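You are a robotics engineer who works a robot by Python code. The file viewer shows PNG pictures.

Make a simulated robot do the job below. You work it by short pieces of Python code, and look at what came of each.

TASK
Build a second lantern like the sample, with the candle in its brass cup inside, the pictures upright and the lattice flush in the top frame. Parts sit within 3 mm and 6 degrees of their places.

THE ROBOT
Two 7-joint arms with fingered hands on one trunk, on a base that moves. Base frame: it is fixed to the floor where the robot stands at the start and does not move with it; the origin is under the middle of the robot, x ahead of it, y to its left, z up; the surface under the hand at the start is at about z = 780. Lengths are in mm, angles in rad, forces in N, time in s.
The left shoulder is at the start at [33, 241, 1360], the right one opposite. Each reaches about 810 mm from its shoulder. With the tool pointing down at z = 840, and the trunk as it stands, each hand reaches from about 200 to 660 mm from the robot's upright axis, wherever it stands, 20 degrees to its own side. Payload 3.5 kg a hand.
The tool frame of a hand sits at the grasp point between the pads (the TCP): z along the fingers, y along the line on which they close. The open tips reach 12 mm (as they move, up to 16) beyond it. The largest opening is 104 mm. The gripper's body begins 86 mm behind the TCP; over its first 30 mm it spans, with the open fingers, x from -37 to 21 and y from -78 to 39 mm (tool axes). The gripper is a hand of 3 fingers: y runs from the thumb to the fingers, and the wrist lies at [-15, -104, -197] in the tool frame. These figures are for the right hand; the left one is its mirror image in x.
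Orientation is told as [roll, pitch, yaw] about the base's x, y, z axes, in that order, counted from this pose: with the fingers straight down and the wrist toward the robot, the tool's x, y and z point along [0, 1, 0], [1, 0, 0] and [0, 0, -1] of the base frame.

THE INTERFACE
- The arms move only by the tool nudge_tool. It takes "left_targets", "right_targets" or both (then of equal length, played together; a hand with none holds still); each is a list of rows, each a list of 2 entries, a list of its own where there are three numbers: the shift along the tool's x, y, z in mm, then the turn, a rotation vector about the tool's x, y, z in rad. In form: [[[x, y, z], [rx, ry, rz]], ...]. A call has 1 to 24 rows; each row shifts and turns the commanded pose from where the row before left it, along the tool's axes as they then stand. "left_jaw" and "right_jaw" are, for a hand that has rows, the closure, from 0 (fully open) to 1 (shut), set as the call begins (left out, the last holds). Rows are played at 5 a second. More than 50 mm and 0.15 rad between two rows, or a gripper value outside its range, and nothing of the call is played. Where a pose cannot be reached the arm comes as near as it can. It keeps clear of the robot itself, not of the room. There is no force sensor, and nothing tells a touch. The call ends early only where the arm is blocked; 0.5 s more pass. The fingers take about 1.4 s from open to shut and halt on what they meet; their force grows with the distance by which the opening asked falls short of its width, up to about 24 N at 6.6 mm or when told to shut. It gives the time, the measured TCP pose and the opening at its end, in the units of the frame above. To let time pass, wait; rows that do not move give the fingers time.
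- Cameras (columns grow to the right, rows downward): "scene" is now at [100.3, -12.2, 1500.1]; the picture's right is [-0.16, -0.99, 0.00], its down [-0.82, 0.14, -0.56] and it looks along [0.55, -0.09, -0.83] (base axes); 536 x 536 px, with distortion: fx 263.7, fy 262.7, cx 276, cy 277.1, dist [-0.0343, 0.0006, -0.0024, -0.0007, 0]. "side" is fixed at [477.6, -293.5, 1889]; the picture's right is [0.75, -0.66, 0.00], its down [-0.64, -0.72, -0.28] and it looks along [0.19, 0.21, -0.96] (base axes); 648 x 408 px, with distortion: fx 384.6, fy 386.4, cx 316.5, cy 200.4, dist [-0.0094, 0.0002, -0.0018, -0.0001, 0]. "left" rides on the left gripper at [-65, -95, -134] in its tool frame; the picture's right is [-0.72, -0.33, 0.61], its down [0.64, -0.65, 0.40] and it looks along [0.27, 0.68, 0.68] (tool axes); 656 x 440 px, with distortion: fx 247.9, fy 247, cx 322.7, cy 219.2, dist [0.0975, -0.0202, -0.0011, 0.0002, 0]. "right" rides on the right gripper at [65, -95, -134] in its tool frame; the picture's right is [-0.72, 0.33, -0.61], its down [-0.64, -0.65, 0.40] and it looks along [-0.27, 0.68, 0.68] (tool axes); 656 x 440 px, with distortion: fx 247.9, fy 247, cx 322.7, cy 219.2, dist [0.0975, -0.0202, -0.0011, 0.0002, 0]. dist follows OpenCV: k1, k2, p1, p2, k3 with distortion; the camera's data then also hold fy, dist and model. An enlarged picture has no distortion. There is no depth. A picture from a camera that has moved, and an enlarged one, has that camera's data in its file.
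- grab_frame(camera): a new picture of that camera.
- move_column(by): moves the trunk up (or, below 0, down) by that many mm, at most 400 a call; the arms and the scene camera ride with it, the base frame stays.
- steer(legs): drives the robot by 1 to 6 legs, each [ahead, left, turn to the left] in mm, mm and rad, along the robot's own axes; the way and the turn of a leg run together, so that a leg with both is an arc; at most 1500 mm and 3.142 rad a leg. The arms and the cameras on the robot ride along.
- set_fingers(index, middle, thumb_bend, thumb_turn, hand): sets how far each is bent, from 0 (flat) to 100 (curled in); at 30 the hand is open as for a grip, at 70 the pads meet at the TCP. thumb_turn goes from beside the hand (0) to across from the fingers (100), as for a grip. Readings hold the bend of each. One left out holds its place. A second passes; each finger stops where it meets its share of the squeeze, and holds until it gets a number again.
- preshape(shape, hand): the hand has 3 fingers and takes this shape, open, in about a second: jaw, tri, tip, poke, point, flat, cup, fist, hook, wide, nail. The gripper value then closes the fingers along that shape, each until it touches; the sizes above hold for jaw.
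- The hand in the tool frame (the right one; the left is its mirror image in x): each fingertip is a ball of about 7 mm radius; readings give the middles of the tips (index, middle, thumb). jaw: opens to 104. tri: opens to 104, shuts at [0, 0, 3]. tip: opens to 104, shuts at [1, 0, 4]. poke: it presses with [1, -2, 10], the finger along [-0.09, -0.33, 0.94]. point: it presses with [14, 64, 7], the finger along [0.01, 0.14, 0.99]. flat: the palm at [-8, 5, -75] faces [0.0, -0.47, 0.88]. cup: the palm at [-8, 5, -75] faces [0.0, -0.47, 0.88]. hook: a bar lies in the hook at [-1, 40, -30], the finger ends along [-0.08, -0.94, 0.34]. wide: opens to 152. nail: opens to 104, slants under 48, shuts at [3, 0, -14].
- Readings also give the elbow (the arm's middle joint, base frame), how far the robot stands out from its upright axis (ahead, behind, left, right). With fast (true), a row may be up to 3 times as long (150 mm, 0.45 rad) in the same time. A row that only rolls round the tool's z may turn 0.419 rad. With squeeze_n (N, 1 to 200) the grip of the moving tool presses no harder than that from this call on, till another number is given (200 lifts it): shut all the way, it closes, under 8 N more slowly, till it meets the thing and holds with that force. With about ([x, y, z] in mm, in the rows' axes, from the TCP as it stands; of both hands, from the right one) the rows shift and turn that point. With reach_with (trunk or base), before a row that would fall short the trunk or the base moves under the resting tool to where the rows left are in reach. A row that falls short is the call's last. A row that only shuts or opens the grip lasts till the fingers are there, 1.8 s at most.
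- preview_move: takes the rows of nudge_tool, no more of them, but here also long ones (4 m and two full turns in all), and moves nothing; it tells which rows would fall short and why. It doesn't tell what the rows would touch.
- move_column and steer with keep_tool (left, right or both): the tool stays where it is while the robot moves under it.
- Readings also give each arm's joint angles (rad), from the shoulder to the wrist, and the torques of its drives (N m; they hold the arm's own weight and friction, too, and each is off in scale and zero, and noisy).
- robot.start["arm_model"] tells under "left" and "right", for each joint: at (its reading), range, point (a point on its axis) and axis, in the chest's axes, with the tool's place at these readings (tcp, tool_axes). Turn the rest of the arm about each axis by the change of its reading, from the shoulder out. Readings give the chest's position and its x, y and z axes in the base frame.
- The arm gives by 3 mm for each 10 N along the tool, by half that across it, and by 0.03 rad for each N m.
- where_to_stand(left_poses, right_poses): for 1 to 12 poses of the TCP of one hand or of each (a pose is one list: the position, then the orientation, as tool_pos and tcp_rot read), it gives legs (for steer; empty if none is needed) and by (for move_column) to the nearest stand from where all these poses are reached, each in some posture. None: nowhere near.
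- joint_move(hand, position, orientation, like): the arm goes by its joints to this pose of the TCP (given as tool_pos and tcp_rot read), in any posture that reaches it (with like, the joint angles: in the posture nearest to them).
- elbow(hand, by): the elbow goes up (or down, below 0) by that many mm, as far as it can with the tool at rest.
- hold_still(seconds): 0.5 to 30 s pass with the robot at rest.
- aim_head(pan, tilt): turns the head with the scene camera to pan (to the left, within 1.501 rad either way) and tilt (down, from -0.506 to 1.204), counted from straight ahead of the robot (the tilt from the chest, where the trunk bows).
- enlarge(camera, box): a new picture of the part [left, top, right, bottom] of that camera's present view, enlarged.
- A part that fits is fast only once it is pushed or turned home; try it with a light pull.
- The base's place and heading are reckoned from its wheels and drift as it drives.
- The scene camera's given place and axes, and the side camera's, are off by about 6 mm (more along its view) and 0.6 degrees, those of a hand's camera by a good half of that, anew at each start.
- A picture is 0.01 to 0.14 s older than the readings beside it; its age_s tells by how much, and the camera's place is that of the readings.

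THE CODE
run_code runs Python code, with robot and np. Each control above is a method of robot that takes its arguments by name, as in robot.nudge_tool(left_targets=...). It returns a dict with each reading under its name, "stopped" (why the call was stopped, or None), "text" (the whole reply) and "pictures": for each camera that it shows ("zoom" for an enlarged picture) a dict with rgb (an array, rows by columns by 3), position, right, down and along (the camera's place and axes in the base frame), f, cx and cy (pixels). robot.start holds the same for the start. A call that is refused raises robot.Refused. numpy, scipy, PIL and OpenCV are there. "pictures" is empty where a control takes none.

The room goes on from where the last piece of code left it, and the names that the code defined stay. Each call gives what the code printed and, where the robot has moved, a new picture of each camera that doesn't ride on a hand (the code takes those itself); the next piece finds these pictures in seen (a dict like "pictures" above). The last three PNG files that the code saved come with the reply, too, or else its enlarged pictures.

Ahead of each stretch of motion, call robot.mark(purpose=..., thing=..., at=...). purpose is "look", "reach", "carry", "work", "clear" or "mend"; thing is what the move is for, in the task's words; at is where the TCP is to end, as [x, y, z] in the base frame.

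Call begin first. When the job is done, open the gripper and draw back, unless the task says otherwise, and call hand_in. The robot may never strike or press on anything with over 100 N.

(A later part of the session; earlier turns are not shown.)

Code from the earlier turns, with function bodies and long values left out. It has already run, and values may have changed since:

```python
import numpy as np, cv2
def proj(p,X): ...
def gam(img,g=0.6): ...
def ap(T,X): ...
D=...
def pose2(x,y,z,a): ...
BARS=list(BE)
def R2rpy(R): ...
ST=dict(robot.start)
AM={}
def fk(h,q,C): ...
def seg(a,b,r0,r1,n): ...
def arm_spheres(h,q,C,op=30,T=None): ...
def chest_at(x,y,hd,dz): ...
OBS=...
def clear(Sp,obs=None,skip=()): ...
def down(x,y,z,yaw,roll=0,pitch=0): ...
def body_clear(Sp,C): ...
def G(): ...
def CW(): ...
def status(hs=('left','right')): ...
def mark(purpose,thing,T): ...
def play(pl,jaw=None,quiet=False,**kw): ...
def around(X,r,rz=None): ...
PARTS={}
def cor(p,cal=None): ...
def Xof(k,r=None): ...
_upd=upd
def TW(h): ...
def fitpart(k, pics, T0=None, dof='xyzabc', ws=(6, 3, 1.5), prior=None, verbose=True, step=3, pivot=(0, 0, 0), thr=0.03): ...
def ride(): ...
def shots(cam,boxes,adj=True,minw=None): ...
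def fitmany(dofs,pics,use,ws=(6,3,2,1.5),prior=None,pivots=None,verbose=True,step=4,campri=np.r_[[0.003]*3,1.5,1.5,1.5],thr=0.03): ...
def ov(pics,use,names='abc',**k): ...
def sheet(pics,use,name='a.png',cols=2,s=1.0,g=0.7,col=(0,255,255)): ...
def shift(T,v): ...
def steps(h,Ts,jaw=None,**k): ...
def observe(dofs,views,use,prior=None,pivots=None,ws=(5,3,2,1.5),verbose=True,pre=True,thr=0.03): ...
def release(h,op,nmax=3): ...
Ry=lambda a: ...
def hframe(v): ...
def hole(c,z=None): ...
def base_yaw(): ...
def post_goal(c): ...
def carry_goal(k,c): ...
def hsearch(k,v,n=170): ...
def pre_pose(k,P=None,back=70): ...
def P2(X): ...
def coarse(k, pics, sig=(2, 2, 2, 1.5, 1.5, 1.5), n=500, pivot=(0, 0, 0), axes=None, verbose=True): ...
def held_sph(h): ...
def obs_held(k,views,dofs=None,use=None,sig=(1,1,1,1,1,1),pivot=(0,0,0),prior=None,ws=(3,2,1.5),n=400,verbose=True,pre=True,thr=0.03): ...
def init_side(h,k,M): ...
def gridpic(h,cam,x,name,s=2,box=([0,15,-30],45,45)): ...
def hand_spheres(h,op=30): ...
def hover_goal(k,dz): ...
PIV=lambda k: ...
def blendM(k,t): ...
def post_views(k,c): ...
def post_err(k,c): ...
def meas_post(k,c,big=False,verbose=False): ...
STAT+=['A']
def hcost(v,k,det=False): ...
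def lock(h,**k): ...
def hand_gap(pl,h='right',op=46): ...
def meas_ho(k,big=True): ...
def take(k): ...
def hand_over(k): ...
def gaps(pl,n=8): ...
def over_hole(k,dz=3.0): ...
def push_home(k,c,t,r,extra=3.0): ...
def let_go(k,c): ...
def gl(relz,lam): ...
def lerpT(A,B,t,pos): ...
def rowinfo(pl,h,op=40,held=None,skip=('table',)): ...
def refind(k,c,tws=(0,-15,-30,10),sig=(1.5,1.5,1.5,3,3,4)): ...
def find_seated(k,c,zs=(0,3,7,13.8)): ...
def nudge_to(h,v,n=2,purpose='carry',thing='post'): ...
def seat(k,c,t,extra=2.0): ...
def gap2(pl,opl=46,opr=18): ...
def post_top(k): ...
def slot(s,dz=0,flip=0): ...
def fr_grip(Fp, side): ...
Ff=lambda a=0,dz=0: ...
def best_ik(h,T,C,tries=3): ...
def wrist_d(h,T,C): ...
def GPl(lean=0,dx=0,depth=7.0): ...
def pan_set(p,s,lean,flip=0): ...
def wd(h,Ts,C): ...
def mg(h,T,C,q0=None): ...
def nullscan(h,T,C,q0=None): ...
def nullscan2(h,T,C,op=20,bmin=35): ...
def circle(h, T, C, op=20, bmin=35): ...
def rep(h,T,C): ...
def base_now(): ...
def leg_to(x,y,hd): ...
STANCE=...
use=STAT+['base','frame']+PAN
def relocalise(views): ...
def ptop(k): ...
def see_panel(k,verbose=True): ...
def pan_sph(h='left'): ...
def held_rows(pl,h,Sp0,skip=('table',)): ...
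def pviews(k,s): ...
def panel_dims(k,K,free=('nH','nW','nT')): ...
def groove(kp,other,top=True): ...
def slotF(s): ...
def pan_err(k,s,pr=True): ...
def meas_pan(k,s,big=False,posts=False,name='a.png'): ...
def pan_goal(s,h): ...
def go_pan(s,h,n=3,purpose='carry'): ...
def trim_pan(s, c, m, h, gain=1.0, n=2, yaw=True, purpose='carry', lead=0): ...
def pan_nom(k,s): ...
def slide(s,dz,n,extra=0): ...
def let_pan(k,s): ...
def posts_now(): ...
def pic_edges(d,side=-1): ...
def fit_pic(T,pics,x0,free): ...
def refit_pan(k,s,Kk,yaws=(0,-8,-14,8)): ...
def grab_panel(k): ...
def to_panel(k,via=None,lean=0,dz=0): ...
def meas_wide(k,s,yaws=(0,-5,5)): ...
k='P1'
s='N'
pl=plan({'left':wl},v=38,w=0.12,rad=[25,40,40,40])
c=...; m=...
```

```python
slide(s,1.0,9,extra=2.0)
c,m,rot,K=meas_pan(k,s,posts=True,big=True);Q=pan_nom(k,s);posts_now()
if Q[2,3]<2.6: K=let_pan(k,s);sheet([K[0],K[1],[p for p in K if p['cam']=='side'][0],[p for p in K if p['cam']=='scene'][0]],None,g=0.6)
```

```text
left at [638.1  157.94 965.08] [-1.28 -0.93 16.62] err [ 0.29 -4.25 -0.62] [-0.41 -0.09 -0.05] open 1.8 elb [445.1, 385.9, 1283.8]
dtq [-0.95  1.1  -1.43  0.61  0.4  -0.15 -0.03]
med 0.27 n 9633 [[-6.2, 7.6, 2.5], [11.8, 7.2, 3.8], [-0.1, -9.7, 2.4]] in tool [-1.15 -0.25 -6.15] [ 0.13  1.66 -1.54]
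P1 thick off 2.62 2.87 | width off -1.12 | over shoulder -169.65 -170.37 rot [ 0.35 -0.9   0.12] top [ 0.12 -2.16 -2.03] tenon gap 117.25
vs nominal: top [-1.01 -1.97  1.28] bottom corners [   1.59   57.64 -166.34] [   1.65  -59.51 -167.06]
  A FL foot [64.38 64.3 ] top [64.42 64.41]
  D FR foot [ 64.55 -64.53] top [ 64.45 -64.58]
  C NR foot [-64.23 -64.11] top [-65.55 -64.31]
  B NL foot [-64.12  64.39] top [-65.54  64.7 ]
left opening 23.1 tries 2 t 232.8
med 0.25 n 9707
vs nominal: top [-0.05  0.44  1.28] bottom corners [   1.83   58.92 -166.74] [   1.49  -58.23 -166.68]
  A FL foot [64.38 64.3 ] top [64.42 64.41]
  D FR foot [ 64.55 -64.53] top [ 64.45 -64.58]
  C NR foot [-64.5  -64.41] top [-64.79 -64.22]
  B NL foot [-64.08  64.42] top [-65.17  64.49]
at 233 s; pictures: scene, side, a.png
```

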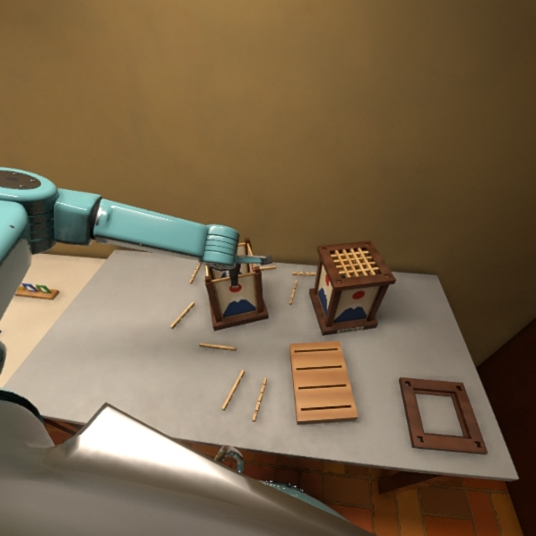

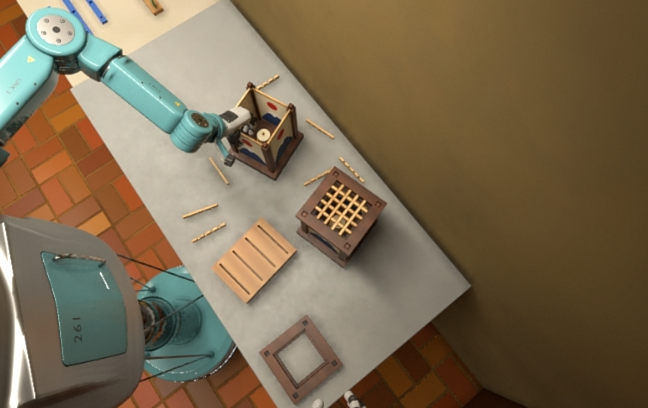

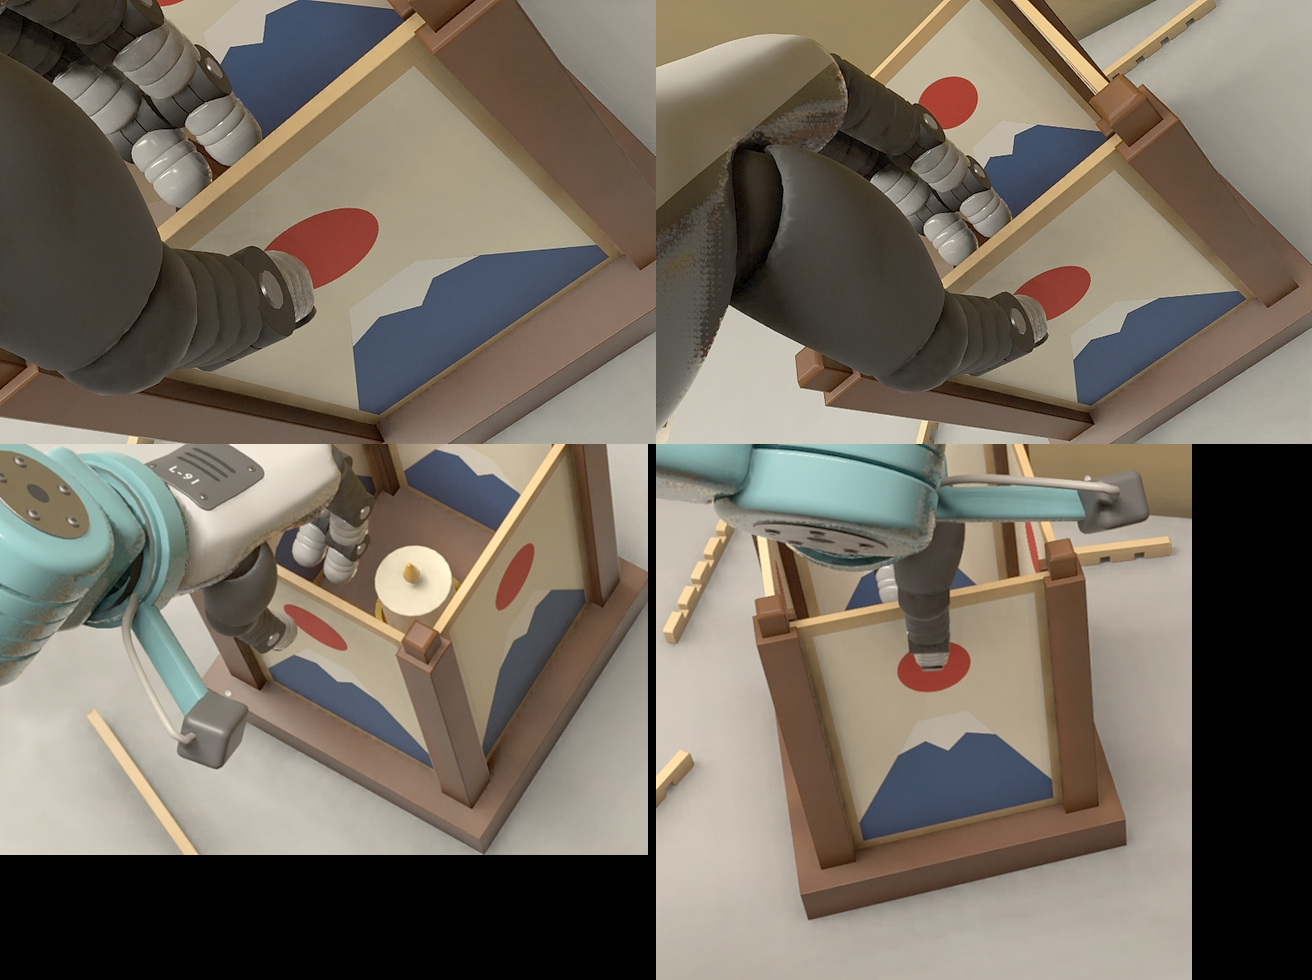

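```python
PARTS['P1'][0]=slot('N',1.4)
def barpts(b,x0=-54,x1=54): return ap(PARTS[b][0],[[x,y,z] for x in (x0,x1) for y in (-3,3) for z in (0,12)])
P_=[]
for cam,b,rg in [('left','u3',(-30,30)),('left','d2',(-30,30)),('scene','u2',(-30,30)),('scene','d3',(-30,30)),('side','d1',(-30,30))]:
    P_+=shots(cam,[barpts(b,*rg)],adj=False)
P_+=shots('right',[ap(PARTS['sample'][0],[[-40,-40,205],[40,40,210]])],adj=False)
sheet(P_,None,g=0.8);print(len(P_))
```

```text
6
at 233 s; pictures: a.png
```

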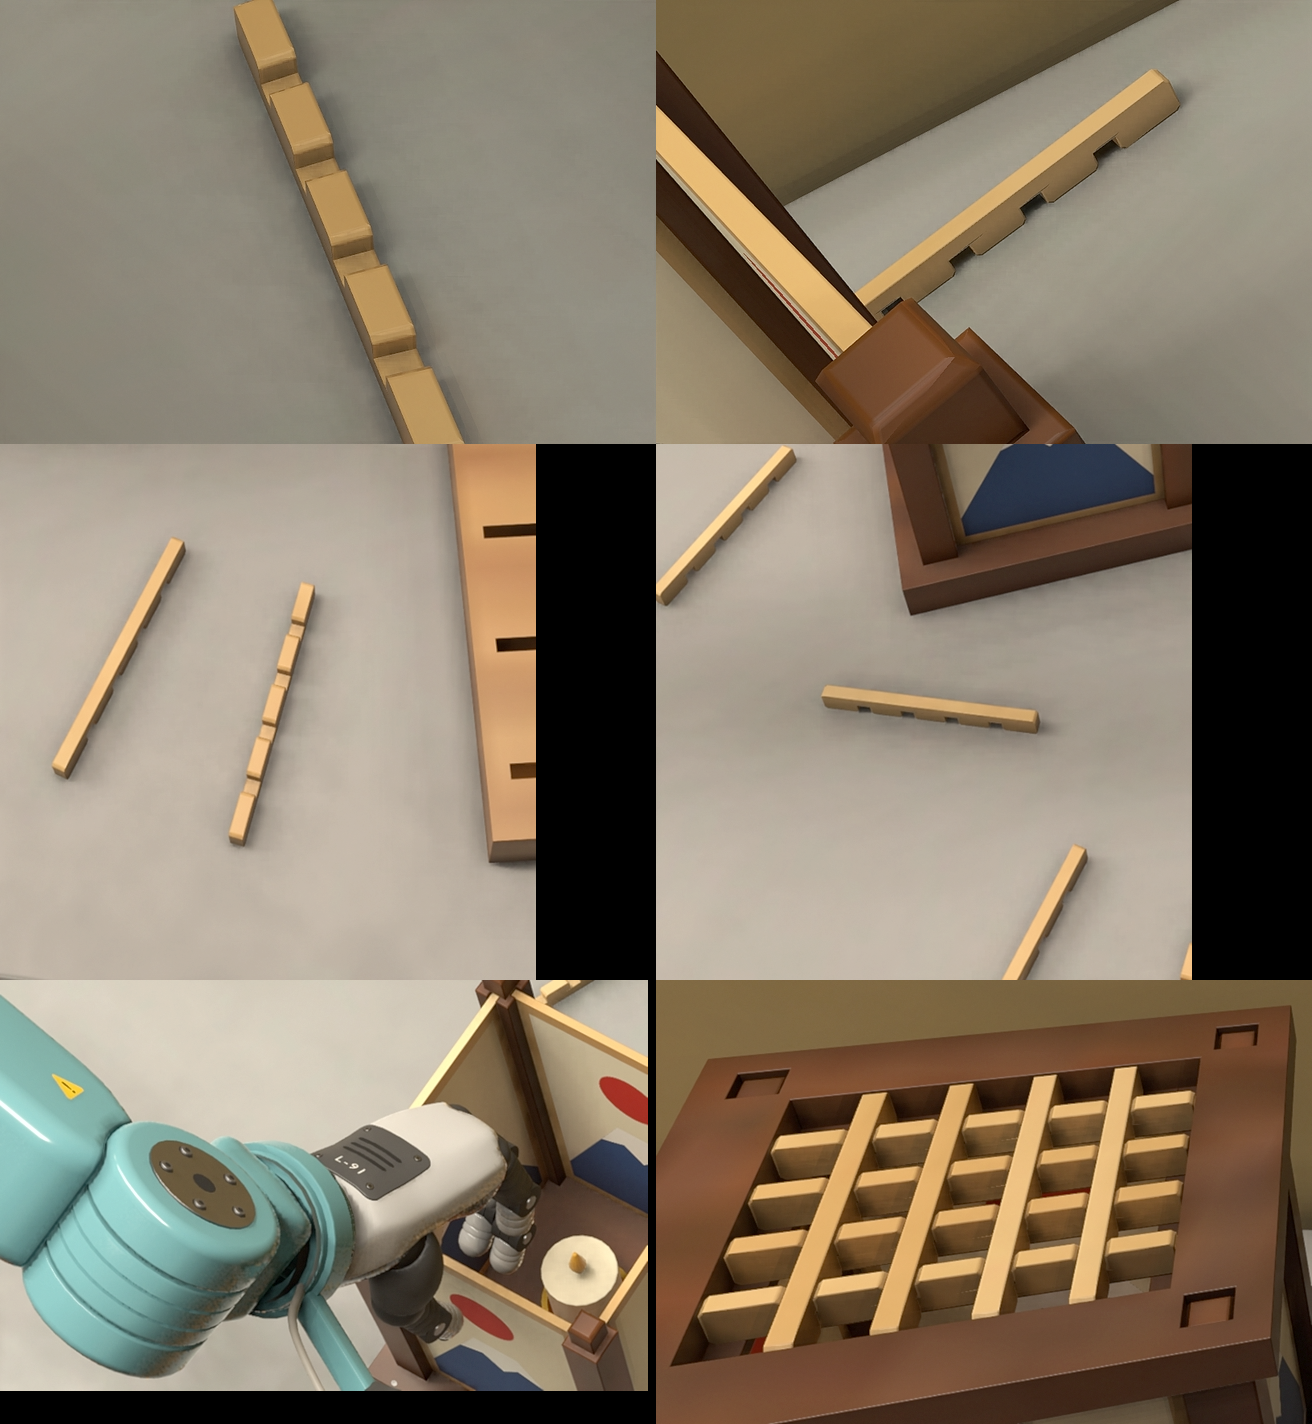

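```python
def bar_yaw(b): R=PARTS[b][0];return np.degrees(np.arctan2(R[1,0],R[0,0]))
def bar_grip(b,sg,off=0,z=12.5): return PARTS[b][0]@down(off,0,z,90*sg)
wrapd=lambda a:(a+180)%360-180
ZT=D['bt']+D['pl']+D['lt']
def lat_goal(kind,i,dz=0):
    o=(i-1.5)*D['pitch'];return PARTS['base'][0]@(pose2(o,0,ZT+dz,90) if kind=='u' else pose2(0,o,ZT+dz,0))
def best_m(h,T,C):
    d=wrist_d(h,T,C)
    if d>570 or d<240: return -1,d
    o=circle(h,T,C)
    if not o: return -1,d
    b=max(o,key=lambda a:min(a[0],0.6)-max(0,35-a[2])*0.01);return min(b[0],0.6)-max(0,35-b[2])*0.01,d
for st in [(116,75,-8,-150),(118,100,-4,-200),(120,125,0,-200),(120,125,-10,-150)]:
    C=chest_at(*st);print(st)
    for h in ('left','right'):
        s_=h[0]+': '
        for b in BARS:
            r_=max((best_m(h,bar_grip(b,sg),C)+(wrapd(bar_yaw(b)+90*sg),) for sg in (1,-1)),key=lambda t:t[0])
            if r_[0]>-0.5: s_+='%s %.2f d%d y%d | '%((b,)+r_)
        print('  ',s_)
        print('    place',['%.2f d%d'%best_m(h,T,C) for T in (lat_goal('u',0,30)@down(0,0,12,-90),lat_goal('u',3)@down(0,0,12,-90),lat_goal('d',0)@down(0,0,12,-90 if h=='left' else 90),lat_goal('d',3)@down(0,0,12,-90 if h=='left' else 90))])
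    print('    frame',['%.2f d%d'%best_m('right',T,C) for T in (fr_grip(PARTS['frame'][0],0),fr_grip(Ff(0,30),0),fr_grip(Ff(0,0),0))])
```

```text
(116, 75, -8, -150)
   l: u2 0.23 d322 y-102 | d1 0.60 d535 y-114 | d3 0.28 d306 y-5 | d4 0.37 d329 y-110 | 
    place ['0.53 d366', '0.60 d418', '0.60 d465', '0.60 d442']
   r: u2 0.19 d350 y77 | d3 0.01 d517 y-5 | d4 0.29 d389 y69 | 
    place ['0.21 d509', '-1.00 d572', '-1.00 d637', '-1.00 d644']
    frame ['0.20 d286', '0.29 d476', '0.29 d477']
(118, 100, -4, -200)
   l: u2 0.11 d304 y-102 | d1 0.60 d508 y-114 | d3 0.17 d280 y-5 | d4 0.27 d305 y-110 | 
    place ['0.59 d384', '0.60 d428', '0.60 d469', '0.60 d442']
   r: u2 -0.27 d284 y77 | d3 0.18 d459 y-5 | d4 -0.07 d325 y69 | 
    place ['0.42 d468', '0.26 d529', '-1.00 d596', '-1.00 d601']
    frame ['0.13 d267', '0.48 d436', '0.48 d433']
(120, 125, 0, -200)
   l: u2 0.27 d330 y-102 | d1 0.60 d517 y-114 | d3 0.26 d303 y-5 | d4 0.36 d327 y-110 | 
    place ['0.59 d412', '0.60 d455', '0.60 d490', '0.60 d459']
   r: u2 -0.45 d259 y77 | u3 0.60 d557 y78 | u4 0.60 d550 y0 | d1 0.05 d563 y65 | d3 0.31 d425 y-5 | d4 -0.22 d295 y69 | 
    place ['0.60 d435', '0.47 d496', '0.41 d568', '-1.00 d571']
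    frame ['0.22 d293', '0.60 d403', '0.60 d400']
(120, 125, -10, -150)
   l: u2 0.27 d335 y-102 | d1 0.60 d515 y-114 | d3 0.30 d311 y-5 | d4 0.38 d332 y-110 | 
    place ['0.53 d377', '0.60 d423', '0.60 d460', '0.60 d431']
   r: u2 0.19 d335 y77 | d3 0.16 d485 y-5 | d4 0.28 d367 y69 | 
    place ['0.34 d486', '0.13 d551', '-1.00 d626', '-1.00 d628']
    frame ['0.33 d319', '0.41 d453', '0.41 d453']
at 233 s; pictures: none, as the robot has not moved
```

```python
def bar_opts(h,b):
    o=[]
    for sg in (1,-1):
        y=wrapd(bar_yaw(b)+90*sg);T=bar_grip(b,sg)
        if b=='u4':
            if abs(y)>90: continue
            T=down(*(PARTS[b][0][:3,3]+[0,20,12.5]),-25 if h=='right' else -60)
        elif (h=='left' and not -135<y<30) or (h=='right' and not -30<y<135): continue
        o.append(T)
    return o
def wpt(h,T): return ap(T,[-15*(1 if h=='right' else -1),-104,-197])
REQ={h:{b:[wpt(h,T) for T in bar_opts(h,b)] for b in BARS} for h in AM}
PLC={h:{'u':[wpt(h,lat_goal('u',i,dz)@down(0,0,12,-90)) for i in (0,3) for dz in (0,40)],'d':[wpt(h,lat_goal('d',i,dz)@down(0,0,12,-90 if h=='left' else 90)) for i in (0,3) for dz in (0,40)]} for h in AM}
FRW=[wpt('right',T) for T in (fr_grip(PARTS['frame'][0],0),fr_grip(Ff(0,40),0),fr_grip(Ff(0,0),0))]
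def dm(h,P,C):
    d=np.linalg.norm(np.array(P)-ap(C,[20,-240.5 if h=='right' else 240.5,0]),axis=1);return min(d.min()-260,562-d.max())
out=[]
for y in range(50,451,25):
  for x in (110+0.08*y-40,110+0.08*y):
    for hd in range(-40,41,5):
        per={}
        for dz in (0,-50,-100,-150,-200,-250):
            C=chest_at(x,y,hd,dz);sc={}
            for b in BARS: sc[b]=max((min(max([dm(h,[p],C) for p in REQ[h][b]]+[-999]),dm(h,PLC[h][b[0]],C)),h[0]) for h in AM)
            sc['fr']=(dm('right',FRW,C),'r');per[dz]=sc
            out.append((min(v[0] for v in sc.values()),'single',(round(x),y,hd,dz),{n:(round(v[0]),v[1]) for n,v in sc.items()}))
        bst={n:max((round(per[dz][n][0]),per[dz][n][1],dz) for dz in per) for n in BARS+['fr']}
        out.append((min(v[0] for v in bst.values()),'trunk',(round(x),y,hd),bst))
for mode in ('single','trunk'):
    for a in sorted([a for a in out if a[1]==mode],key=lambda t:-t[0])[:6]: print(round(a[0]),*a[1:])
```

```text
-15 single (126, 200, -40, -150) {'u1': (-15, 'l'), 'u2': (21, 'l'), 'u3': (10, 'l'), 'u4': (-14, 'l'), 'd1': (70, 'l'), 'd2': (41, 'l'), 'd3': (-5, 'l'), 'd4': (8, 'l'), 'fr': (31, 'r')}
-18 single (132, 275, -40, -200) {'u1': (29, 'l'), 'u2': (24, 'l'), 'u3': (10, 'l'), 'u4': (-18, 'l'), 'd1': (63, 'l'), 'd2': (41, 'l'), 'd3': (-17, 'l'), 'd4': (-7, 'l'), 'fr': (59, 'r')}
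-22 single (136, 325, -40, -250) {'u1': (61, 'l'), 'u2': (29, 'l'), 'u3': (11, 'l'), 'u4': (-19, 'l'), 'd1': (70, 'l'), 'd2': (42, 'l'), 'd3': (-22, 'l'), 'd4': (-14, 'l'), 'fr': (70, 'r')}
-23 single (124, 175, -40, -150) {'u1': (-23, 'l'), 'u2': (9, 'l'), 'u3': (12, 'l'), 'u4': (-5, 'l'), 'd1': (72, 'l'), 'd2': (50, 'l'), 'd3': (-12, 'l'), 'd4': (2, 'l'), 'fr': (22, 'r')}
-23 single (94, 300, 40, -150) {'u1': (-16, 'r'), 'u2': (8, 'r'), 'u3': (0, 'r'), 'u4': (8, 'r'), 'd1': (102, 'r'), 'd2': (51, 'r'), 'd3': (-6, 'r'), 'd4': (3, 'r'), 'fr': (-23, 'r')}
-24 single (96, 325, 35, -150) {'u1': (-24, 'r'), 'u2': (19, 'r'), 'u3': (-11, 'r'), 'u4': (19, 'r'), 'd1': (90, 'r'), 'd2': (41, 'r'), 'd3': (-2, 'r'), 'd4': (10, 'r'), 'fr': (-20, 'r')}
25 trunk (126, 200, -35) {'u1': (27, 'l', -250), 'u2': (115, 'l', 0), 'u3': (28, 'l', -250), 'u4': (25, 'l', -250), 'd1': (88, 'l', -100), 'd2': (68, 'l', -250), 'd3': (110, 'l', 0), 'd4': (119, 'l', -50), 'fr': (54, 'r', -200)}
22 trunk (128, 225, -40) {'u1': (22, 'l', -250), 'u2': (109, 'l', 0), 'u3': (26, 'l', -200), 'u4': (22, 'l', -250), 'd1': (84, 'l', -100), 'd2': (59, 'l', -200), 'd3': (122, 'l', 0), 'd4': (122, 'l', 0), 'fr': (45, 'r', -200)}
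22 trunk (130, 250, -40) {'u1': (37, 'l', -250), 'u2': (109, 'l', 0), 'u3': (37, 'l', -250), 'u4': (22, 'l', -250), 'd1': (86, 'l', -100), 'd2': (56, 'l', -250), 'd3': (116, 'l', 0), 'd4': (116, 'l', 0), 'fr': (53, 'r', -200)}
15 trunk (124, 175, -35) {'u1': (15, 'l', -250), 'u2': (103, 'l', 0), 'u3': (19, 'l', -200), 'u4': (15, 'l', -250), 'd1': (84, 'l', -150), 'd2': (69, 'l', -250), 'd3': (115, 'l', 0), 'd4': (115, 'l', 0), 'fr': (43, 'r', -200)}
14 trunk (128, 225, -35) {'u1': (34, 'l', -250), 'u2': (109, 'l', 0), 'u3': (41, 'l', -250), 'u4': (14, 'l', -250), 'd1': (93, 'l', -100), 'd2': (68, 'l', -250), 'd3': (117, 'l', -50), 'd4': (121, 'l', -50), 'fr': (64, 'r', -200)}
12 trunk (124, 175, -30) {'u1': (12, 'l', -250), 'u2': (118, 'l', 0), 'u3': (35, 'l', -250), 'u4': (16, 'l', -250), 'd1': (99, 'l', -150), 'd2': (75, 'l', -250), 'd3': (112, 'l', -50), 'd4': (125, 'l', -50), 'fr': (62, 'r', -200)}
at 233 s; pictures: none, as the robot has not moved
```

```python
FR3=[wpt('right',T) for T in (fr_grip(PARTS['frame'][0],3),fr_grip(Ff(0,40),0),fr_grip(Ff(0,0),0))]
out=[]
for y in range(150,401,25):
  for x in (110+0.08*y-30,110+0.08*y):
    for hd in range(5,46,5):
        per={}
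        for dz in (0,-50,-100,-150,-200,-250):
            C=chest_at(x,y,hd,dz);sc={}
            for b in BARS: sc[b]=min(max([dm('right',[p],C) for p in REQ['right'][b]]+[-999]),dm('right',PLC['right'][b[0]],C))
            sc['fr']=dm('right',FRW,C);sc['fr3']=dm('right',FR3,C);per[dz]=sc
        bst={n:max((round(per[dz][n]),dz) for dz in per) for n in BARS+['fr','fr3']}
        out.append((min([bst[b][0] for b in BARS]+[max(bst['fr'][0],bst['fr3'][0])]),(round(x),y,hd),bst))
for a in sorted(out,key=lambda t:-t[0])[:8]: print(round(a[0]),*a[1:])
print({b:[round(np.degrees(R2rpy(T[:3,:3]))[2]) for T in bar_opts('right',b)] for b in BARS})
```

```text
17 (142, 400, 15) {'u1': (18, -250), 'u2': (104, 0), 'u3': (17, -250), 'u4': (27, -200), 'd1': (78, -200), 'd2': (80, -250), 'd3': (52, -100), 'd4': (52, -100), 'fr': (-13, -250), 'fr3': (47, -50)}
15 (108, 350, 25) {'u1': (15, -250), 'u2': (98, 0), 'u3': (21, -250), 'u4': (26, -150), 'd1': (83, -200), 'd2': (83, -250), 'd3': (59, -100), 'd4': (58, -100), 'fr': (-7, -200), 'fr3': (50, 0)}
14 (140, 375, 15) {'u1': (14, -250), 'u2': (103, 0), 'u3': (21, -250), 'u4': (25, -150), 'd1': (82, -200), 'd2': (84, -250), 'd3': (56, -100), 'd4': (56, -100), 'fr': (-6, -200), 'fr3': (46, 0)}
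13 (110, 375, 25) {'u1': (20, -250), 'u2': (99, 0), 'u3': (13, -250), 'u4': (26, -200), 'd1': (78, -200), 'd2': (78, -250), 'd3': (55, -100), 'd4': (55, -100), 'fr': (-20, -250), 'fr3': (43, -50)}
13 (110, 375, 30) {'u1': (18, -250), 'u2': (85, 0), 'u3': (13, -250), 'u4': (26, -150), 'd1': (86, -200), 'd2': (85, -250), 'd3': (46, -50), 'd4': (66, -100), 'fr': (-40, -250), 'fr3': (31, -50)}
13 (142, 400, 20) {'u1': (13, -250), 'u2': (88, 0), 'u3': (13, -250), 'u4': (25, -150), 'd1': (87, -200), 'd2': (91, -250), 'd3': (47, -100), 'd4': (66, -100), 'fr': (-31, -250), 'fr3': (32, -50)}
12 (108, 350, 30) {'u1': (12, -250), 'u2': (83, 0), 'u3': (12, -250), 'u4': (22, -150), 'd1': (92, -200), 'd2': (92, -250), 'd3': (51, -50), 'd4': (57, -100), 'fr': (-16, -250), 'fr3': (46, 0)}
11 (110, 375, 35) {'u1': (14, -250), 'u2': (73, 0), 'u3': (11, -250), 'u4': (19, -150), 'd1': (89, -150), 'd2': (89, -250), 'd3': (56, -50), 'd4': (71, -100), 'fr': (-62, -250), 'fr3': (23, 0)}
{'u1': [84], 'u2': [78], 'u3': [78], 'u4': [-25], 'd1': [66], 'd2': [12], 'd3': [-6], 'd4': [69]}
at 233 s; pictures: none, as the robot has not moved
```

```python
P_=[]
for h in ('left','right'):
    T=TW(h);Sp=arm_spheres(h,ST[h+'_joint angles'],CW(),ST[h+'_opening'],T)
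    for cam in ('side','scene','left' if h=='right' else 'right'):
        ps=shots(cam,[around(ap(T,[0,-70,-130]),110,120)],adj=False)
        if not ps: continue
        p=ps[0];q=cor(p);im=gam(p['rgb'],0.7).copy()
        for x in Sp:
            dv=x[:3]-q['position'];z=dv@q['along']
            if z<60: continue
            uv=proj(q,x[:3])[0];cv2.circle(im,(int(uv[0]),int(uv[1])),int(x[3]*q['f']/z),(255,255,0),1,cv2.LINE_AA)
        P_.append(dict(rgb=im))
sheet(P_[:4],None,g=1.0);print(len(P_))
```

```text
3
at 233 s; pictures: a.png
```

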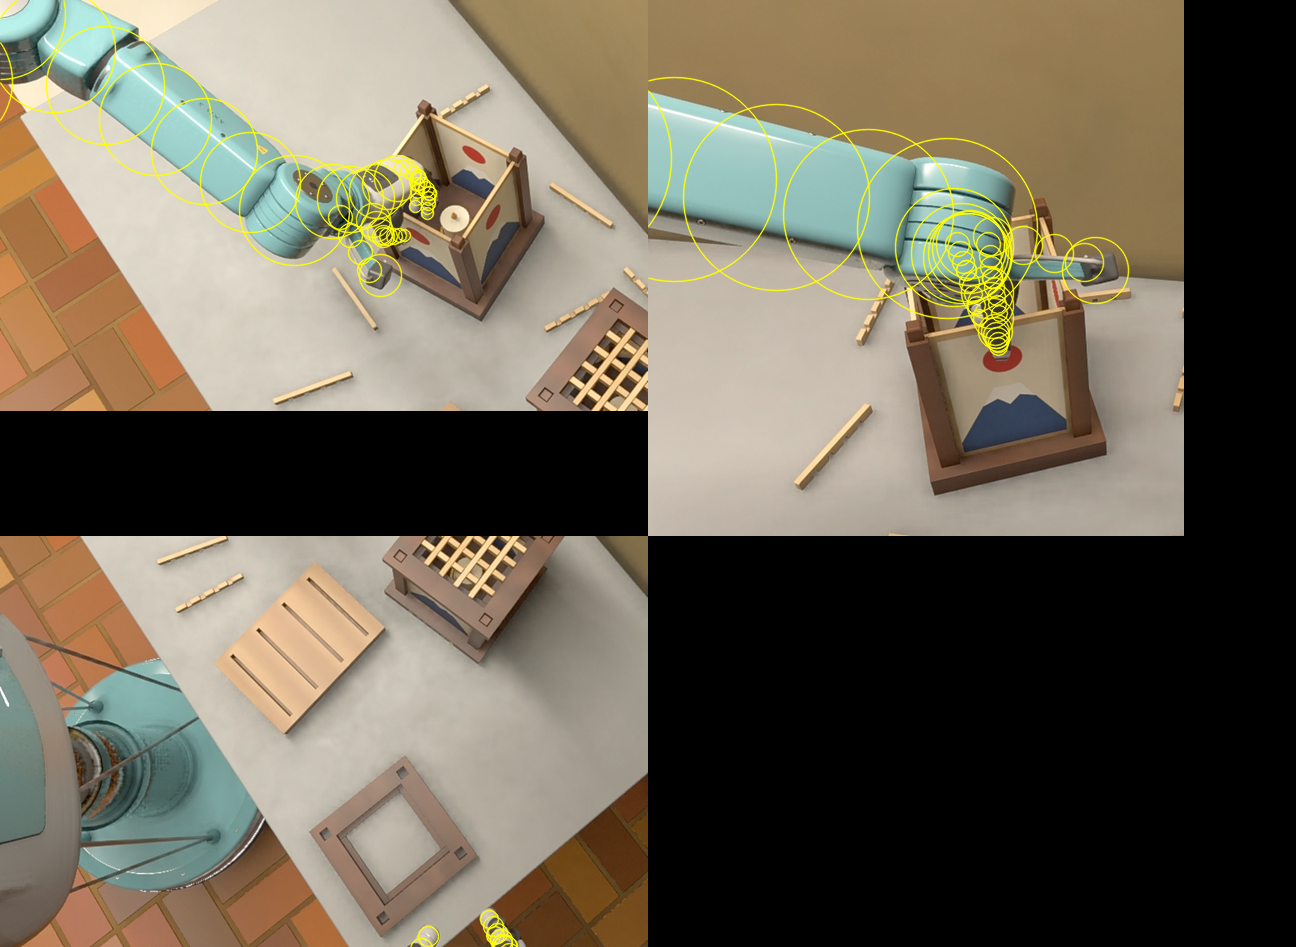

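```python
def arm2(h,q,C,op,T):
    Tq,P,A=fk(h,q,C);H=hand_spheres(h,op)[1:];H[33,3]=19;H[:,:3]=ap(T,H[:,:3]);w=P[5]
    return np.concatenate([H,seg(w-18*A[5],w+18*A[5],38,38,3),seg(w,P[3],36,46,10)[1:],seg(P[3],P[1],52,56,5)])
OB2={n:v for n,v in OBS.items() if n in('wall','sample','rack','base','postFL','postFR','postNR','postNL','P1','P2','P3','P4')}
for n in ('P1','P2','P3','P4'): OB2[n]=(PARTS[n][0],(-2,2,-59,59,-168,0))
OB2['top']=(Ff(0,0),(-80.3,80.3,-80.3,80.3,0,15.6))
print(OBS['sample'][1],OBS['wall'],OBS['base'][1])
St=PARTS['sample'][0]
OB2['sample']=(St,(-80.3,80.3,-80.3,80.3,194,211));OB2['sbody']=(St,(-73.3,73.3,-73.3,73.3,0,195));OB2['sbase']=(St,(-85.3,85.3,-85.3,85.3,0,23.6))
def hand_only(h,T,op):
    H=hand_spheres(h,op);H[0,3]=42;H[34,3]=19;H[:,:3]=ap(T,H[:,:3]);return H
def sweep_clear(h,T,op,obs=OB2):
    H=hand_only(h,T,op);return min((clear(H+[0,0,dz,0],obs) for dz in (0,25,50,75,100,140,180,210)),key=lambda c:c[0])
for b in ('u3','u4','d2'):
    for h in ('left','right'):
        res_=[]
        for sg in (1,-1):
            for mis in range(-75,76,5):
                y=wrapd(bar_yaw(b)+90*sg+mis)
                if abs(y)>110: continue
                op=20+abs(mis)*0.45 if abs(mis)<55 else 45+(abs(mis)-55)*2.5;bb=None
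                for off in (-25,0,25):
                    for pt in (0,8):
                        for ro in (-8,0,8):
                            X=ap(PARTS[b][0],[off,0,12.5]);T=down(*X,y,ro,pt);c=sweep_clear(h,T,op)
                            sc=c[0]-0.3*(abs(ro)+pt)-0.1*abs(off)
                            if bb is None or sc>bb[0]: bb=(sc,c,off,pt,ro)
                res_.append((abs(mis),round(y),bb))
        print(b,h,[(m,y,bb[1][0],bb[1][1],bb[2:]) for m,y,bb in sorted(res_,key=lambda t:t[0]) if bb[1][0]>8][:5])
```

```text
(-83, 83, -83, 83, 0, 211) (array([[  1.  ,   0.08,   0.  , 276.  ],
       [ -0.08,   1.  ,  -0.  ,   0.  ],
       [ -0.  ,   0.  ,   1.  ,   0.  ],
       [  0.  ,   0.  ,   0.  ,   1.  ]]), (635, 900, -2000, 2000, 0, 2500)) (np.float64(-85.28543284294834), np.float64(85.28543284294834), np.float64(-85.28543284294834), np.float64(85.28543284294834), 0, np.float64(23.586305232492055))
u3 left [(0, -102, 11.1, 'sbase', (25, 8, -8)), (5, -107, 9.3, 'sbase', (25, 8, -8)), (5, -97, 12.0, 'top', (25, 8, -8)), (10, -92, 13.1, 'top', (25, 8, -8)), (15, -87, 15.0, 'top', (25, 8, -8))]
u3 right [(15, -87, 8.9, 'sbase', (25, 8, -8)), (20, -82, 11.8, 'sbase', (25, 8, -8)), (25, -77, 9.1, 'top', (25, 8, 0)), (30, -72, 10.1, 'top', (25, 8, 0)), (35, -67, 11.7, 'top', (25, 8, 0))]
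u4 left [(20, -20, 8.7, 'sample', (-25, 0, -8)), (25, -25, 11.9, 'wall', (-25, 0, -8)), (30, -30, 12.5, 'sample', (-25, 0, 0)), (35, -35, 13.5, 'wall', (-25, 0, 0)), (40, -40, 16.6, 'wall', (-25, 0, 8))]
u4 right [(5, -5, 12.8, 'sample', (-25, 0, -8)), (10, -10, 18.3, 'wall', (-25, 0, -8)), (15, -15, 15.0, 'top', (-25, 0, -8)), (20, -20, 16.4, 'wall', (-25, 8, -8)), (25, -25, 14.6, 'sample', (-25, 0, 0))]
d2 left [(5, 17, 8.6, 'wall', (25, 0, 8)), (10, 22, 11.3, 'top', (25, 0, 0)), (15, 27, 14.6, 'top', (0, 0, 8)), (20, 32, 17.5, 'wall', (0, 0, 8)), (25, 37, 18.3, 'wall', (0, 0, 8))]
d2 right [(40, 52, 14.2, 'wall', (0, 0, 0)), (45, 57, 16.8, 'wall', (0, 0, 0)), (50, 62, 23.7, 'wall', (0, 0, -8)), (55, 67, 27.0, 'wall', (0, 0, -8)), (60, 72, 29.8, 'top', (0, 0, -8))]
at 233 s; pictures: none, as the robot has not moved
```

```python
import inspect
status();print(D);print('ZT',ZT);print(list(PARTS));print(list(OBS));print(list(OB2));print(STAT);print(use);print(STANCE,base_now()[:3,3])
for k in ['frame']: print(PARTS[k][0],PARTS[k][2])
K=shots('side',[Xof('frame'),Xof('sample'),np.r_[Xof('base'),Xof('A'),Xof('C')]])+shots('scene',[Xof('frame'),np.r_[Xof('base'),Xof('A'),Xof('C')]],adj=False)
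sheet(K,None,'a.png',cols=2)
```

```text
left [637.63 161.77 964.48] [-1.23 -0.9  16.49] open 23.1 q [ 1.55  0.88 -1.98  1.82  0.69 -1.25  1.92] elb [445.1, 385.9, 1283.8]
right [ 411.66 -414.92 1232.73] [ 35.46 -15.38 -30.02] open 36.6 q [ 0.59  1.35 -0.27  2.1   1.26 -0.85  0.98] elb [-31.4, -492.8, 1263.2]
{'bw': np.float64(170.57086568589668), 'bt': np.float64(23.586305232492055), 'sp': np.float64(128.6797717399466), 'hole': np.float64(12.61377020041149), 'thole': np.float64(12.723059598496372), 'tw': np.float64(160.5787141372661), 'tt': np.float64(15.60432775405197), 'rw': np.float64(108.57435618522776), 'ow': np.float64(92.3592731733597), 'lt': np.float64(3.685452174959092), 'zt': np.float64(778.9402554792902), 'pl': np.float64(171.30469196492007), 'pw': np.float64(17.862984114088547), 'bl': np.float64(107.19141797920305), 'bwid': np.float64(5.963342799900866), 'bh': np.float64(11.782355914411514), 'pitch': np.float64(22.065352258699647), 'tn': np.float64(11.761596870766772), 'tl': np.float64(13.756479313424846), 'tl2': np.float64(13.756479313424846), 'gw': np.float64(5.385121855164411), 'gd': 4, 'ch': 1.2, 'nw': np.float64(6.66537408033737), 'nW': np.float64(117.15349663380046), 'nH': 168, 'nT': np.float64(4.01117028228306), 'rz': np.float64(808.7283030789322), 'cR': np.float64(23.89274330137483), 'cr': np.float64(20.862002699284606), 'cH': np.float64(20.688019979299675), 'cf': np.float64(10.612732212426664), 'chr': np.float64(6.440210382561574)}
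ZT 198.57644937237123
['base', 'frame', 'sample', 'A', 'B', 'C', 'D', 'u1', 'u2', 'u3', 'u4', 'd1', 'd2', 'd3', 'd4', 'P1', 'P2', 'P3', 'P4', 'rack', 'cup', 'candle']
['table', 'wall', 'sample', 'rack', 'base', 'frame', 'cup', 'candle', 'postFL', 'postFR', 'postNR', 'postNL', 'P4', 'P3', 'P2', 'P1']
['wall', 'sample', 'rack', 'base', 'postFL', 'postFR', 'postNR', 'postNL', 'P4', 'P3', 'P2', 'P1', 'top', 'sbody', 'sbase']
['sample', 'u3', 'd2', 'u4', 'u1', 'd1', 'd3', 'd4', 'u2', 'rack', 'candle', 'cup', 'A', 'D', 'C', 'B', 'P4', 'P3', 'P2', 'P1']
['sample', 'u3', 'd2', 'u4', 'u1', 'd1', 'd3', 'd4', 'u2', 'rack', 'candle', 'cup', 'A', 'D', 'C', 'B', 'base', 'frame', 'P1', 'P2', 'P3', 'P4']
G2 [54.36 39.41 -0.39]
[[   1.      0.08    0.    371.99]
 [  -0.08    1.     -0.   -353.74]
 [  -0.      0.      1.    778.94]
 [   0.      0.      0.      1.  ]] [(np.float64(-80.28935706863305), np.float64(80.28935706863305), np.float64(54.28717809261388), np.float64(80.28935706863305), 0, np.float64(15.60432775405197)), (np.float64(-80.28935706863305), np.float64(80.28935706863305), np.float64(-80.28935706863305), np.float64(-54.28717809261388), 0, np.float64(15.60432775405197)), (np.float64(54.28717809261388), np.float64(80.28935706863305), np.float64(-80.28935706863305), np.float64(80.28935706863305), 0, np.float64(15.60432775405197)), (np.float64(-80.28935706863305), np.float64(-54.28717809261388), np.float64(-80.28935706863305), np.float64(80.28935706863305), 0, np.float64(15.60432775405197))]
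at 233 s; pictures: a.png
```

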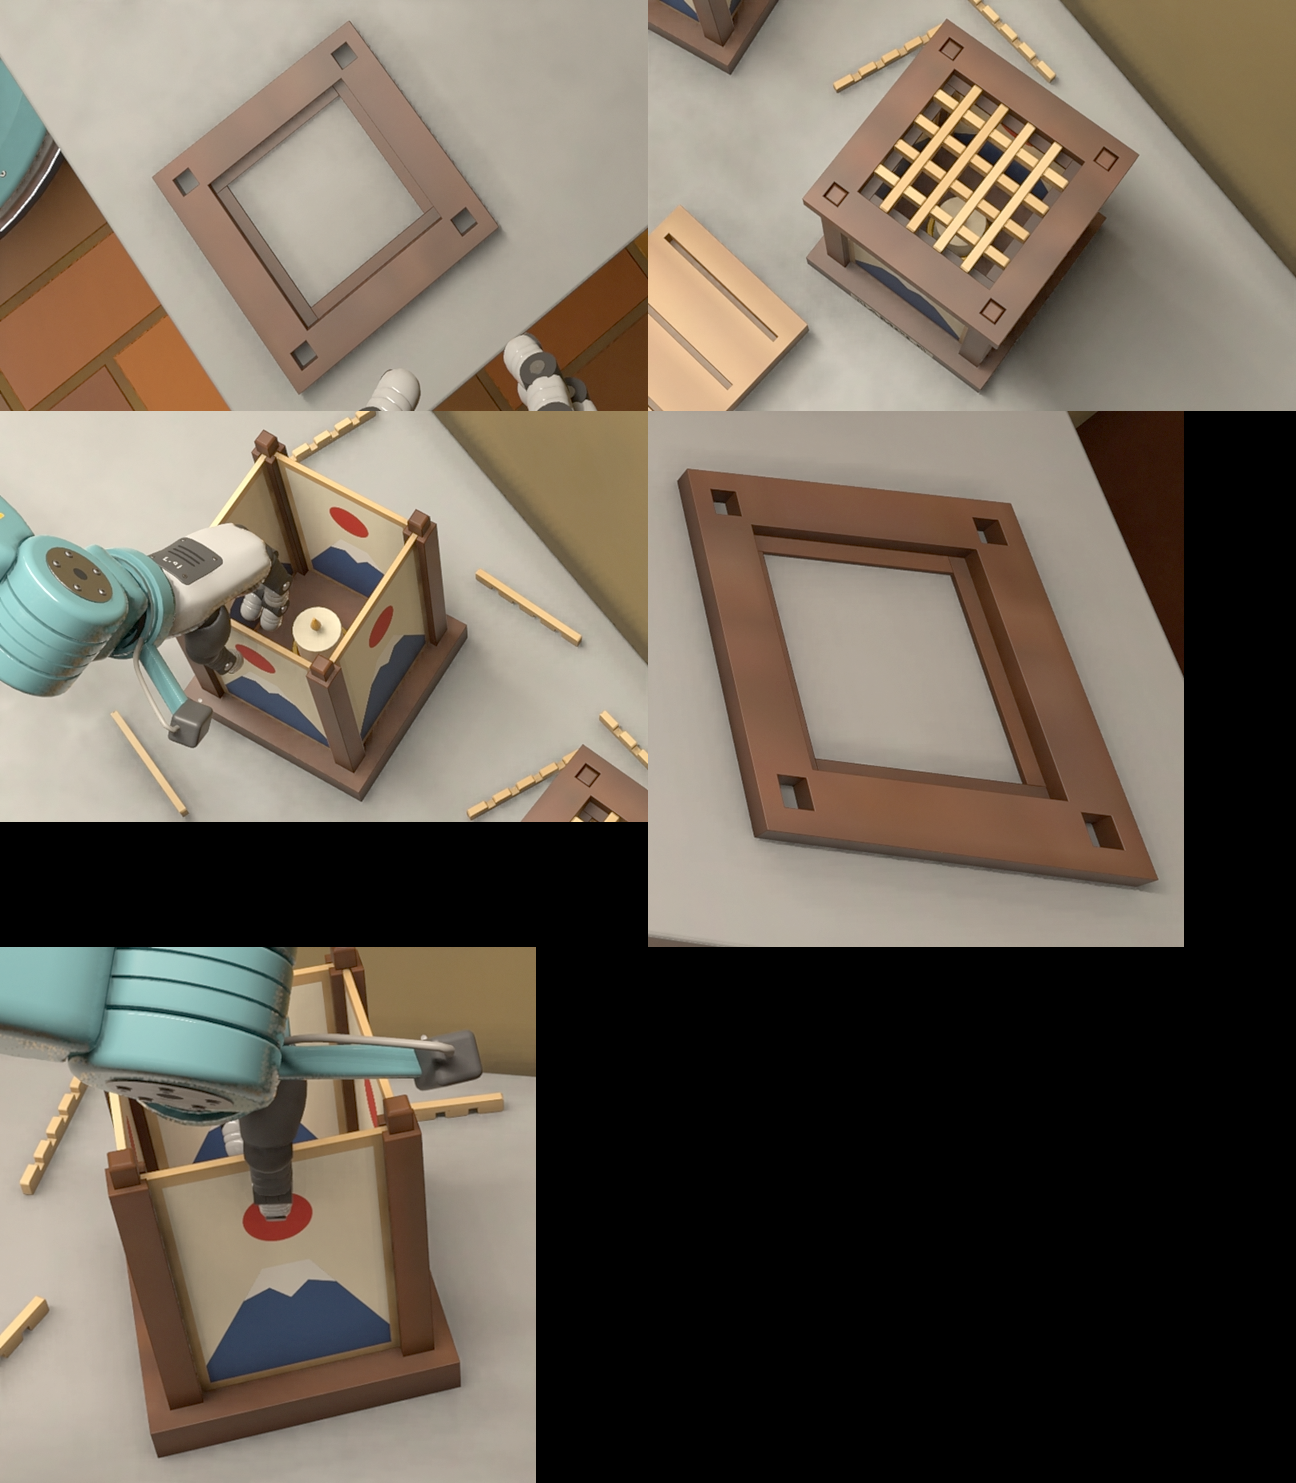

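```python
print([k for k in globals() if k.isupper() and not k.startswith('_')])
for h in ['left']:
    print(AM[h]['lim'].round(2)); 
    print({k:np.array(v).round(2).tolist() for k,v in AM[h].items() if k!='lim'})
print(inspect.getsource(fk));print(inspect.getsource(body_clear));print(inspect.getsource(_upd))
print({k:(v[0][:3,3].round(),np.round(v[1])) for k,v in OB2.items()})
print({k:ST[k] for k in ST if k not in('text','pictures')})
```

```text
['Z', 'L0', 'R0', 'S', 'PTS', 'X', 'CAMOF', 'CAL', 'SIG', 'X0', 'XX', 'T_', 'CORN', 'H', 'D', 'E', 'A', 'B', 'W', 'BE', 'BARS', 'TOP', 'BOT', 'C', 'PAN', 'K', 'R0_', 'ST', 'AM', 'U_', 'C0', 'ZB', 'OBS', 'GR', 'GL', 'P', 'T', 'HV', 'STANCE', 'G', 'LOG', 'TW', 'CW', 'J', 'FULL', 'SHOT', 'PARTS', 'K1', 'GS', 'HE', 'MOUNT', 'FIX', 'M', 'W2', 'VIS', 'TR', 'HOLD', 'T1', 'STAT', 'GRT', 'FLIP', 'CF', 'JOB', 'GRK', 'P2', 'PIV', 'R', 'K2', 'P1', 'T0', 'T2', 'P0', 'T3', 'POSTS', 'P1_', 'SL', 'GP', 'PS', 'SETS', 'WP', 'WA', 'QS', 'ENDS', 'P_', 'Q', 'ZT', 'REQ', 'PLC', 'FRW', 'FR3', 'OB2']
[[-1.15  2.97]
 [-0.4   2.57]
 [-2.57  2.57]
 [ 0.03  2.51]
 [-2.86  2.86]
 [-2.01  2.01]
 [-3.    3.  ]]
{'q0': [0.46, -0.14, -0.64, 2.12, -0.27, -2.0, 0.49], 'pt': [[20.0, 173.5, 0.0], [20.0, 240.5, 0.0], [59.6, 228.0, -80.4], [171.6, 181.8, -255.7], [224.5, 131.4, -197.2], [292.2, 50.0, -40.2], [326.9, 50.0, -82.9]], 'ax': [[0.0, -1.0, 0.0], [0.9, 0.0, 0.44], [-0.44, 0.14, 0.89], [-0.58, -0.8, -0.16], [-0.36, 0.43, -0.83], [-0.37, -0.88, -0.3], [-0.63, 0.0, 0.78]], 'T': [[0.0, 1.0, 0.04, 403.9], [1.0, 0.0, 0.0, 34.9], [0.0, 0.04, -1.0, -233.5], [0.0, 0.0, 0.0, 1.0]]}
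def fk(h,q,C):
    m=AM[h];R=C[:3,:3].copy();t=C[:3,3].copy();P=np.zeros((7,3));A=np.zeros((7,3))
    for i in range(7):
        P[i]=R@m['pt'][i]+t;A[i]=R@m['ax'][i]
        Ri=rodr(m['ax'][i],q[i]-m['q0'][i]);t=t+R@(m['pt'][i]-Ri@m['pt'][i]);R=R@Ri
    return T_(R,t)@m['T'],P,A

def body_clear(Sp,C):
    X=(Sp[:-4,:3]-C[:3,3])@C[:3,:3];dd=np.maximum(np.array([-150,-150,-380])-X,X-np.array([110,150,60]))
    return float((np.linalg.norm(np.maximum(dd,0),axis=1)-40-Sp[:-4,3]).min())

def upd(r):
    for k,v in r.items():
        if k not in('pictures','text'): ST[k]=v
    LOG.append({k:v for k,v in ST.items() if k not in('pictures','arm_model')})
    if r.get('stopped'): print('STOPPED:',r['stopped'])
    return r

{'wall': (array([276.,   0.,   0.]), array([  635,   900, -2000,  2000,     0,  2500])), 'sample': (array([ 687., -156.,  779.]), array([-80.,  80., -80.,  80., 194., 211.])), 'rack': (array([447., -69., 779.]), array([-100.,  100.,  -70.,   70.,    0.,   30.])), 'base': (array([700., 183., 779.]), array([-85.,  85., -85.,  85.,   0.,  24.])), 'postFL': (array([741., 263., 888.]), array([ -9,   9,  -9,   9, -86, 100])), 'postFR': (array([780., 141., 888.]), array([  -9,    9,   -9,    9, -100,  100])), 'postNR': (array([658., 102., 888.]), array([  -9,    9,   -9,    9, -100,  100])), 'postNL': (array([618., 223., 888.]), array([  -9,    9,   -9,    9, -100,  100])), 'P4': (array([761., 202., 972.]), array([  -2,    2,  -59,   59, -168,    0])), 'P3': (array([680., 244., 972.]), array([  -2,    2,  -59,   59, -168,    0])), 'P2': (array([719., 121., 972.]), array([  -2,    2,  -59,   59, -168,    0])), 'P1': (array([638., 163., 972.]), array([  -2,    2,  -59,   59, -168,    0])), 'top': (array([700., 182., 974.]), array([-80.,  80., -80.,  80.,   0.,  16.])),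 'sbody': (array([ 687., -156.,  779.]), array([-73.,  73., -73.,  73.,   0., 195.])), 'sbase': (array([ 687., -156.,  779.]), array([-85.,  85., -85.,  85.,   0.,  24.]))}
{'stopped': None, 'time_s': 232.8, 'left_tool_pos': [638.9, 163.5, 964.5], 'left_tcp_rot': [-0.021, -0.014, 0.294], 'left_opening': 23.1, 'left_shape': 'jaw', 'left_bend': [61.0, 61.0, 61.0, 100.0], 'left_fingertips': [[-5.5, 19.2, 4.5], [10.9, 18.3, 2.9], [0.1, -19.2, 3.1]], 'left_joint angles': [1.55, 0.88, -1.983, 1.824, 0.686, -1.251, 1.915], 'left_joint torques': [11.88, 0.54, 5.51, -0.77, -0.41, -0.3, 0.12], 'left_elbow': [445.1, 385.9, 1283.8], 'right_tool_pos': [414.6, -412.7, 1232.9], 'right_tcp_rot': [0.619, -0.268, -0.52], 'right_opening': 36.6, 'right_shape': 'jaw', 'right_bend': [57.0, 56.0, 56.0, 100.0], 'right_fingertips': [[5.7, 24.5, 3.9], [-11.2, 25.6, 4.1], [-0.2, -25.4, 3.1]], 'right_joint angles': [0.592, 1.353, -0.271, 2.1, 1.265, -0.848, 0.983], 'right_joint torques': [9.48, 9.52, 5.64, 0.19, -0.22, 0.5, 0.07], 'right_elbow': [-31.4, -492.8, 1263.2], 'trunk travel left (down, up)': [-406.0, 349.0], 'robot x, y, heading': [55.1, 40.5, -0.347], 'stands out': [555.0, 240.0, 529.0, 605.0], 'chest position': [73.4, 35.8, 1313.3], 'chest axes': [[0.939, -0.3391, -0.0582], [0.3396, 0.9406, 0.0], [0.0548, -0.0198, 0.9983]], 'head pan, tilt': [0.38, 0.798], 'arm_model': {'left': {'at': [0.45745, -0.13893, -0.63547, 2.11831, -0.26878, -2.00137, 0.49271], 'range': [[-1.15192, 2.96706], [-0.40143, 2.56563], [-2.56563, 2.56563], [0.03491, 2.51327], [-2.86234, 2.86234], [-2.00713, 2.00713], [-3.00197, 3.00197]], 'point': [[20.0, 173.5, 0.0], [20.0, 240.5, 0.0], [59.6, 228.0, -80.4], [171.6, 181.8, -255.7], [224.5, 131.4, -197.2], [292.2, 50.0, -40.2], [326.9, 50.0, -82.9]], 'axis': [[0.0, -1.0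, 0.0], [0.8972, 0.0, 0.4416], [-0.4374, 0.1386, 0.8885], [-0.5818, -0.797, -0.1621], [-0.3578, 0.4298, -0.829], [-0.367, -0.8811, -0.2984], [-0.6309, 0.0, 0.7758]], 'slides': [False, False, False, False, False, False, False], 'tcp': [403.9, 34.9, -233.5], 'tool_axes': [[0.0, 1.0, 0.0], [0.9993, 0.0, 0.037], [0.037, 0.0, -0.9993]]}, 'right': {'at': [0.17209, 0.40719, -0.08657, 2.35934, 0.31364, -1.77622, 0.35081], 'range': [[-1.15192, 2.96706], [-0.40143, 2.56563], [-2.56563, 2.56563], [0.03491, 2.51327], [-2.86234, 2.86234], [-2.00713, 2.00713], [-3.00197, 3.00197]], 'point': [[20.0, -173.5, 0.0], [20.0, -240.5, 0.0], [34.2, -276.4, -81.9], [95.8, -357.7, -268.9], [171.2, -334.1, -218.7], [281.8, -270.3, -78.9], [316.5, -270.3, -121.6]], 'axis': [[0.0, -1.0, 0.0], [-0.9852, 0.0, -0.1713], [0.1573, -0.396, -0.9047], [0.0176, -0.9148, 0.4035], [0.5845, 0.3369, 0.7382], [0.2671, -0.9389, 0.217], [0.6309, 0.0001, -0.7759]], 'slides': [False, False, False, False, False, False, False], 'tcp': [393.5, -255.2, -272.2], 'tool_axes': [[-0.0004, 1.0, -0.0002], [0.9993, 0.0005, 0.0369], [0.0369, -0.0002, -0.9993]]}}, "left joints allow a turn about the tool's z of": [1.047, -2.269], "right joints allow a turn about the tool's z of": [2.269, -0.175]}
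at 233 s; pictures: none, as the robot has not moved
```

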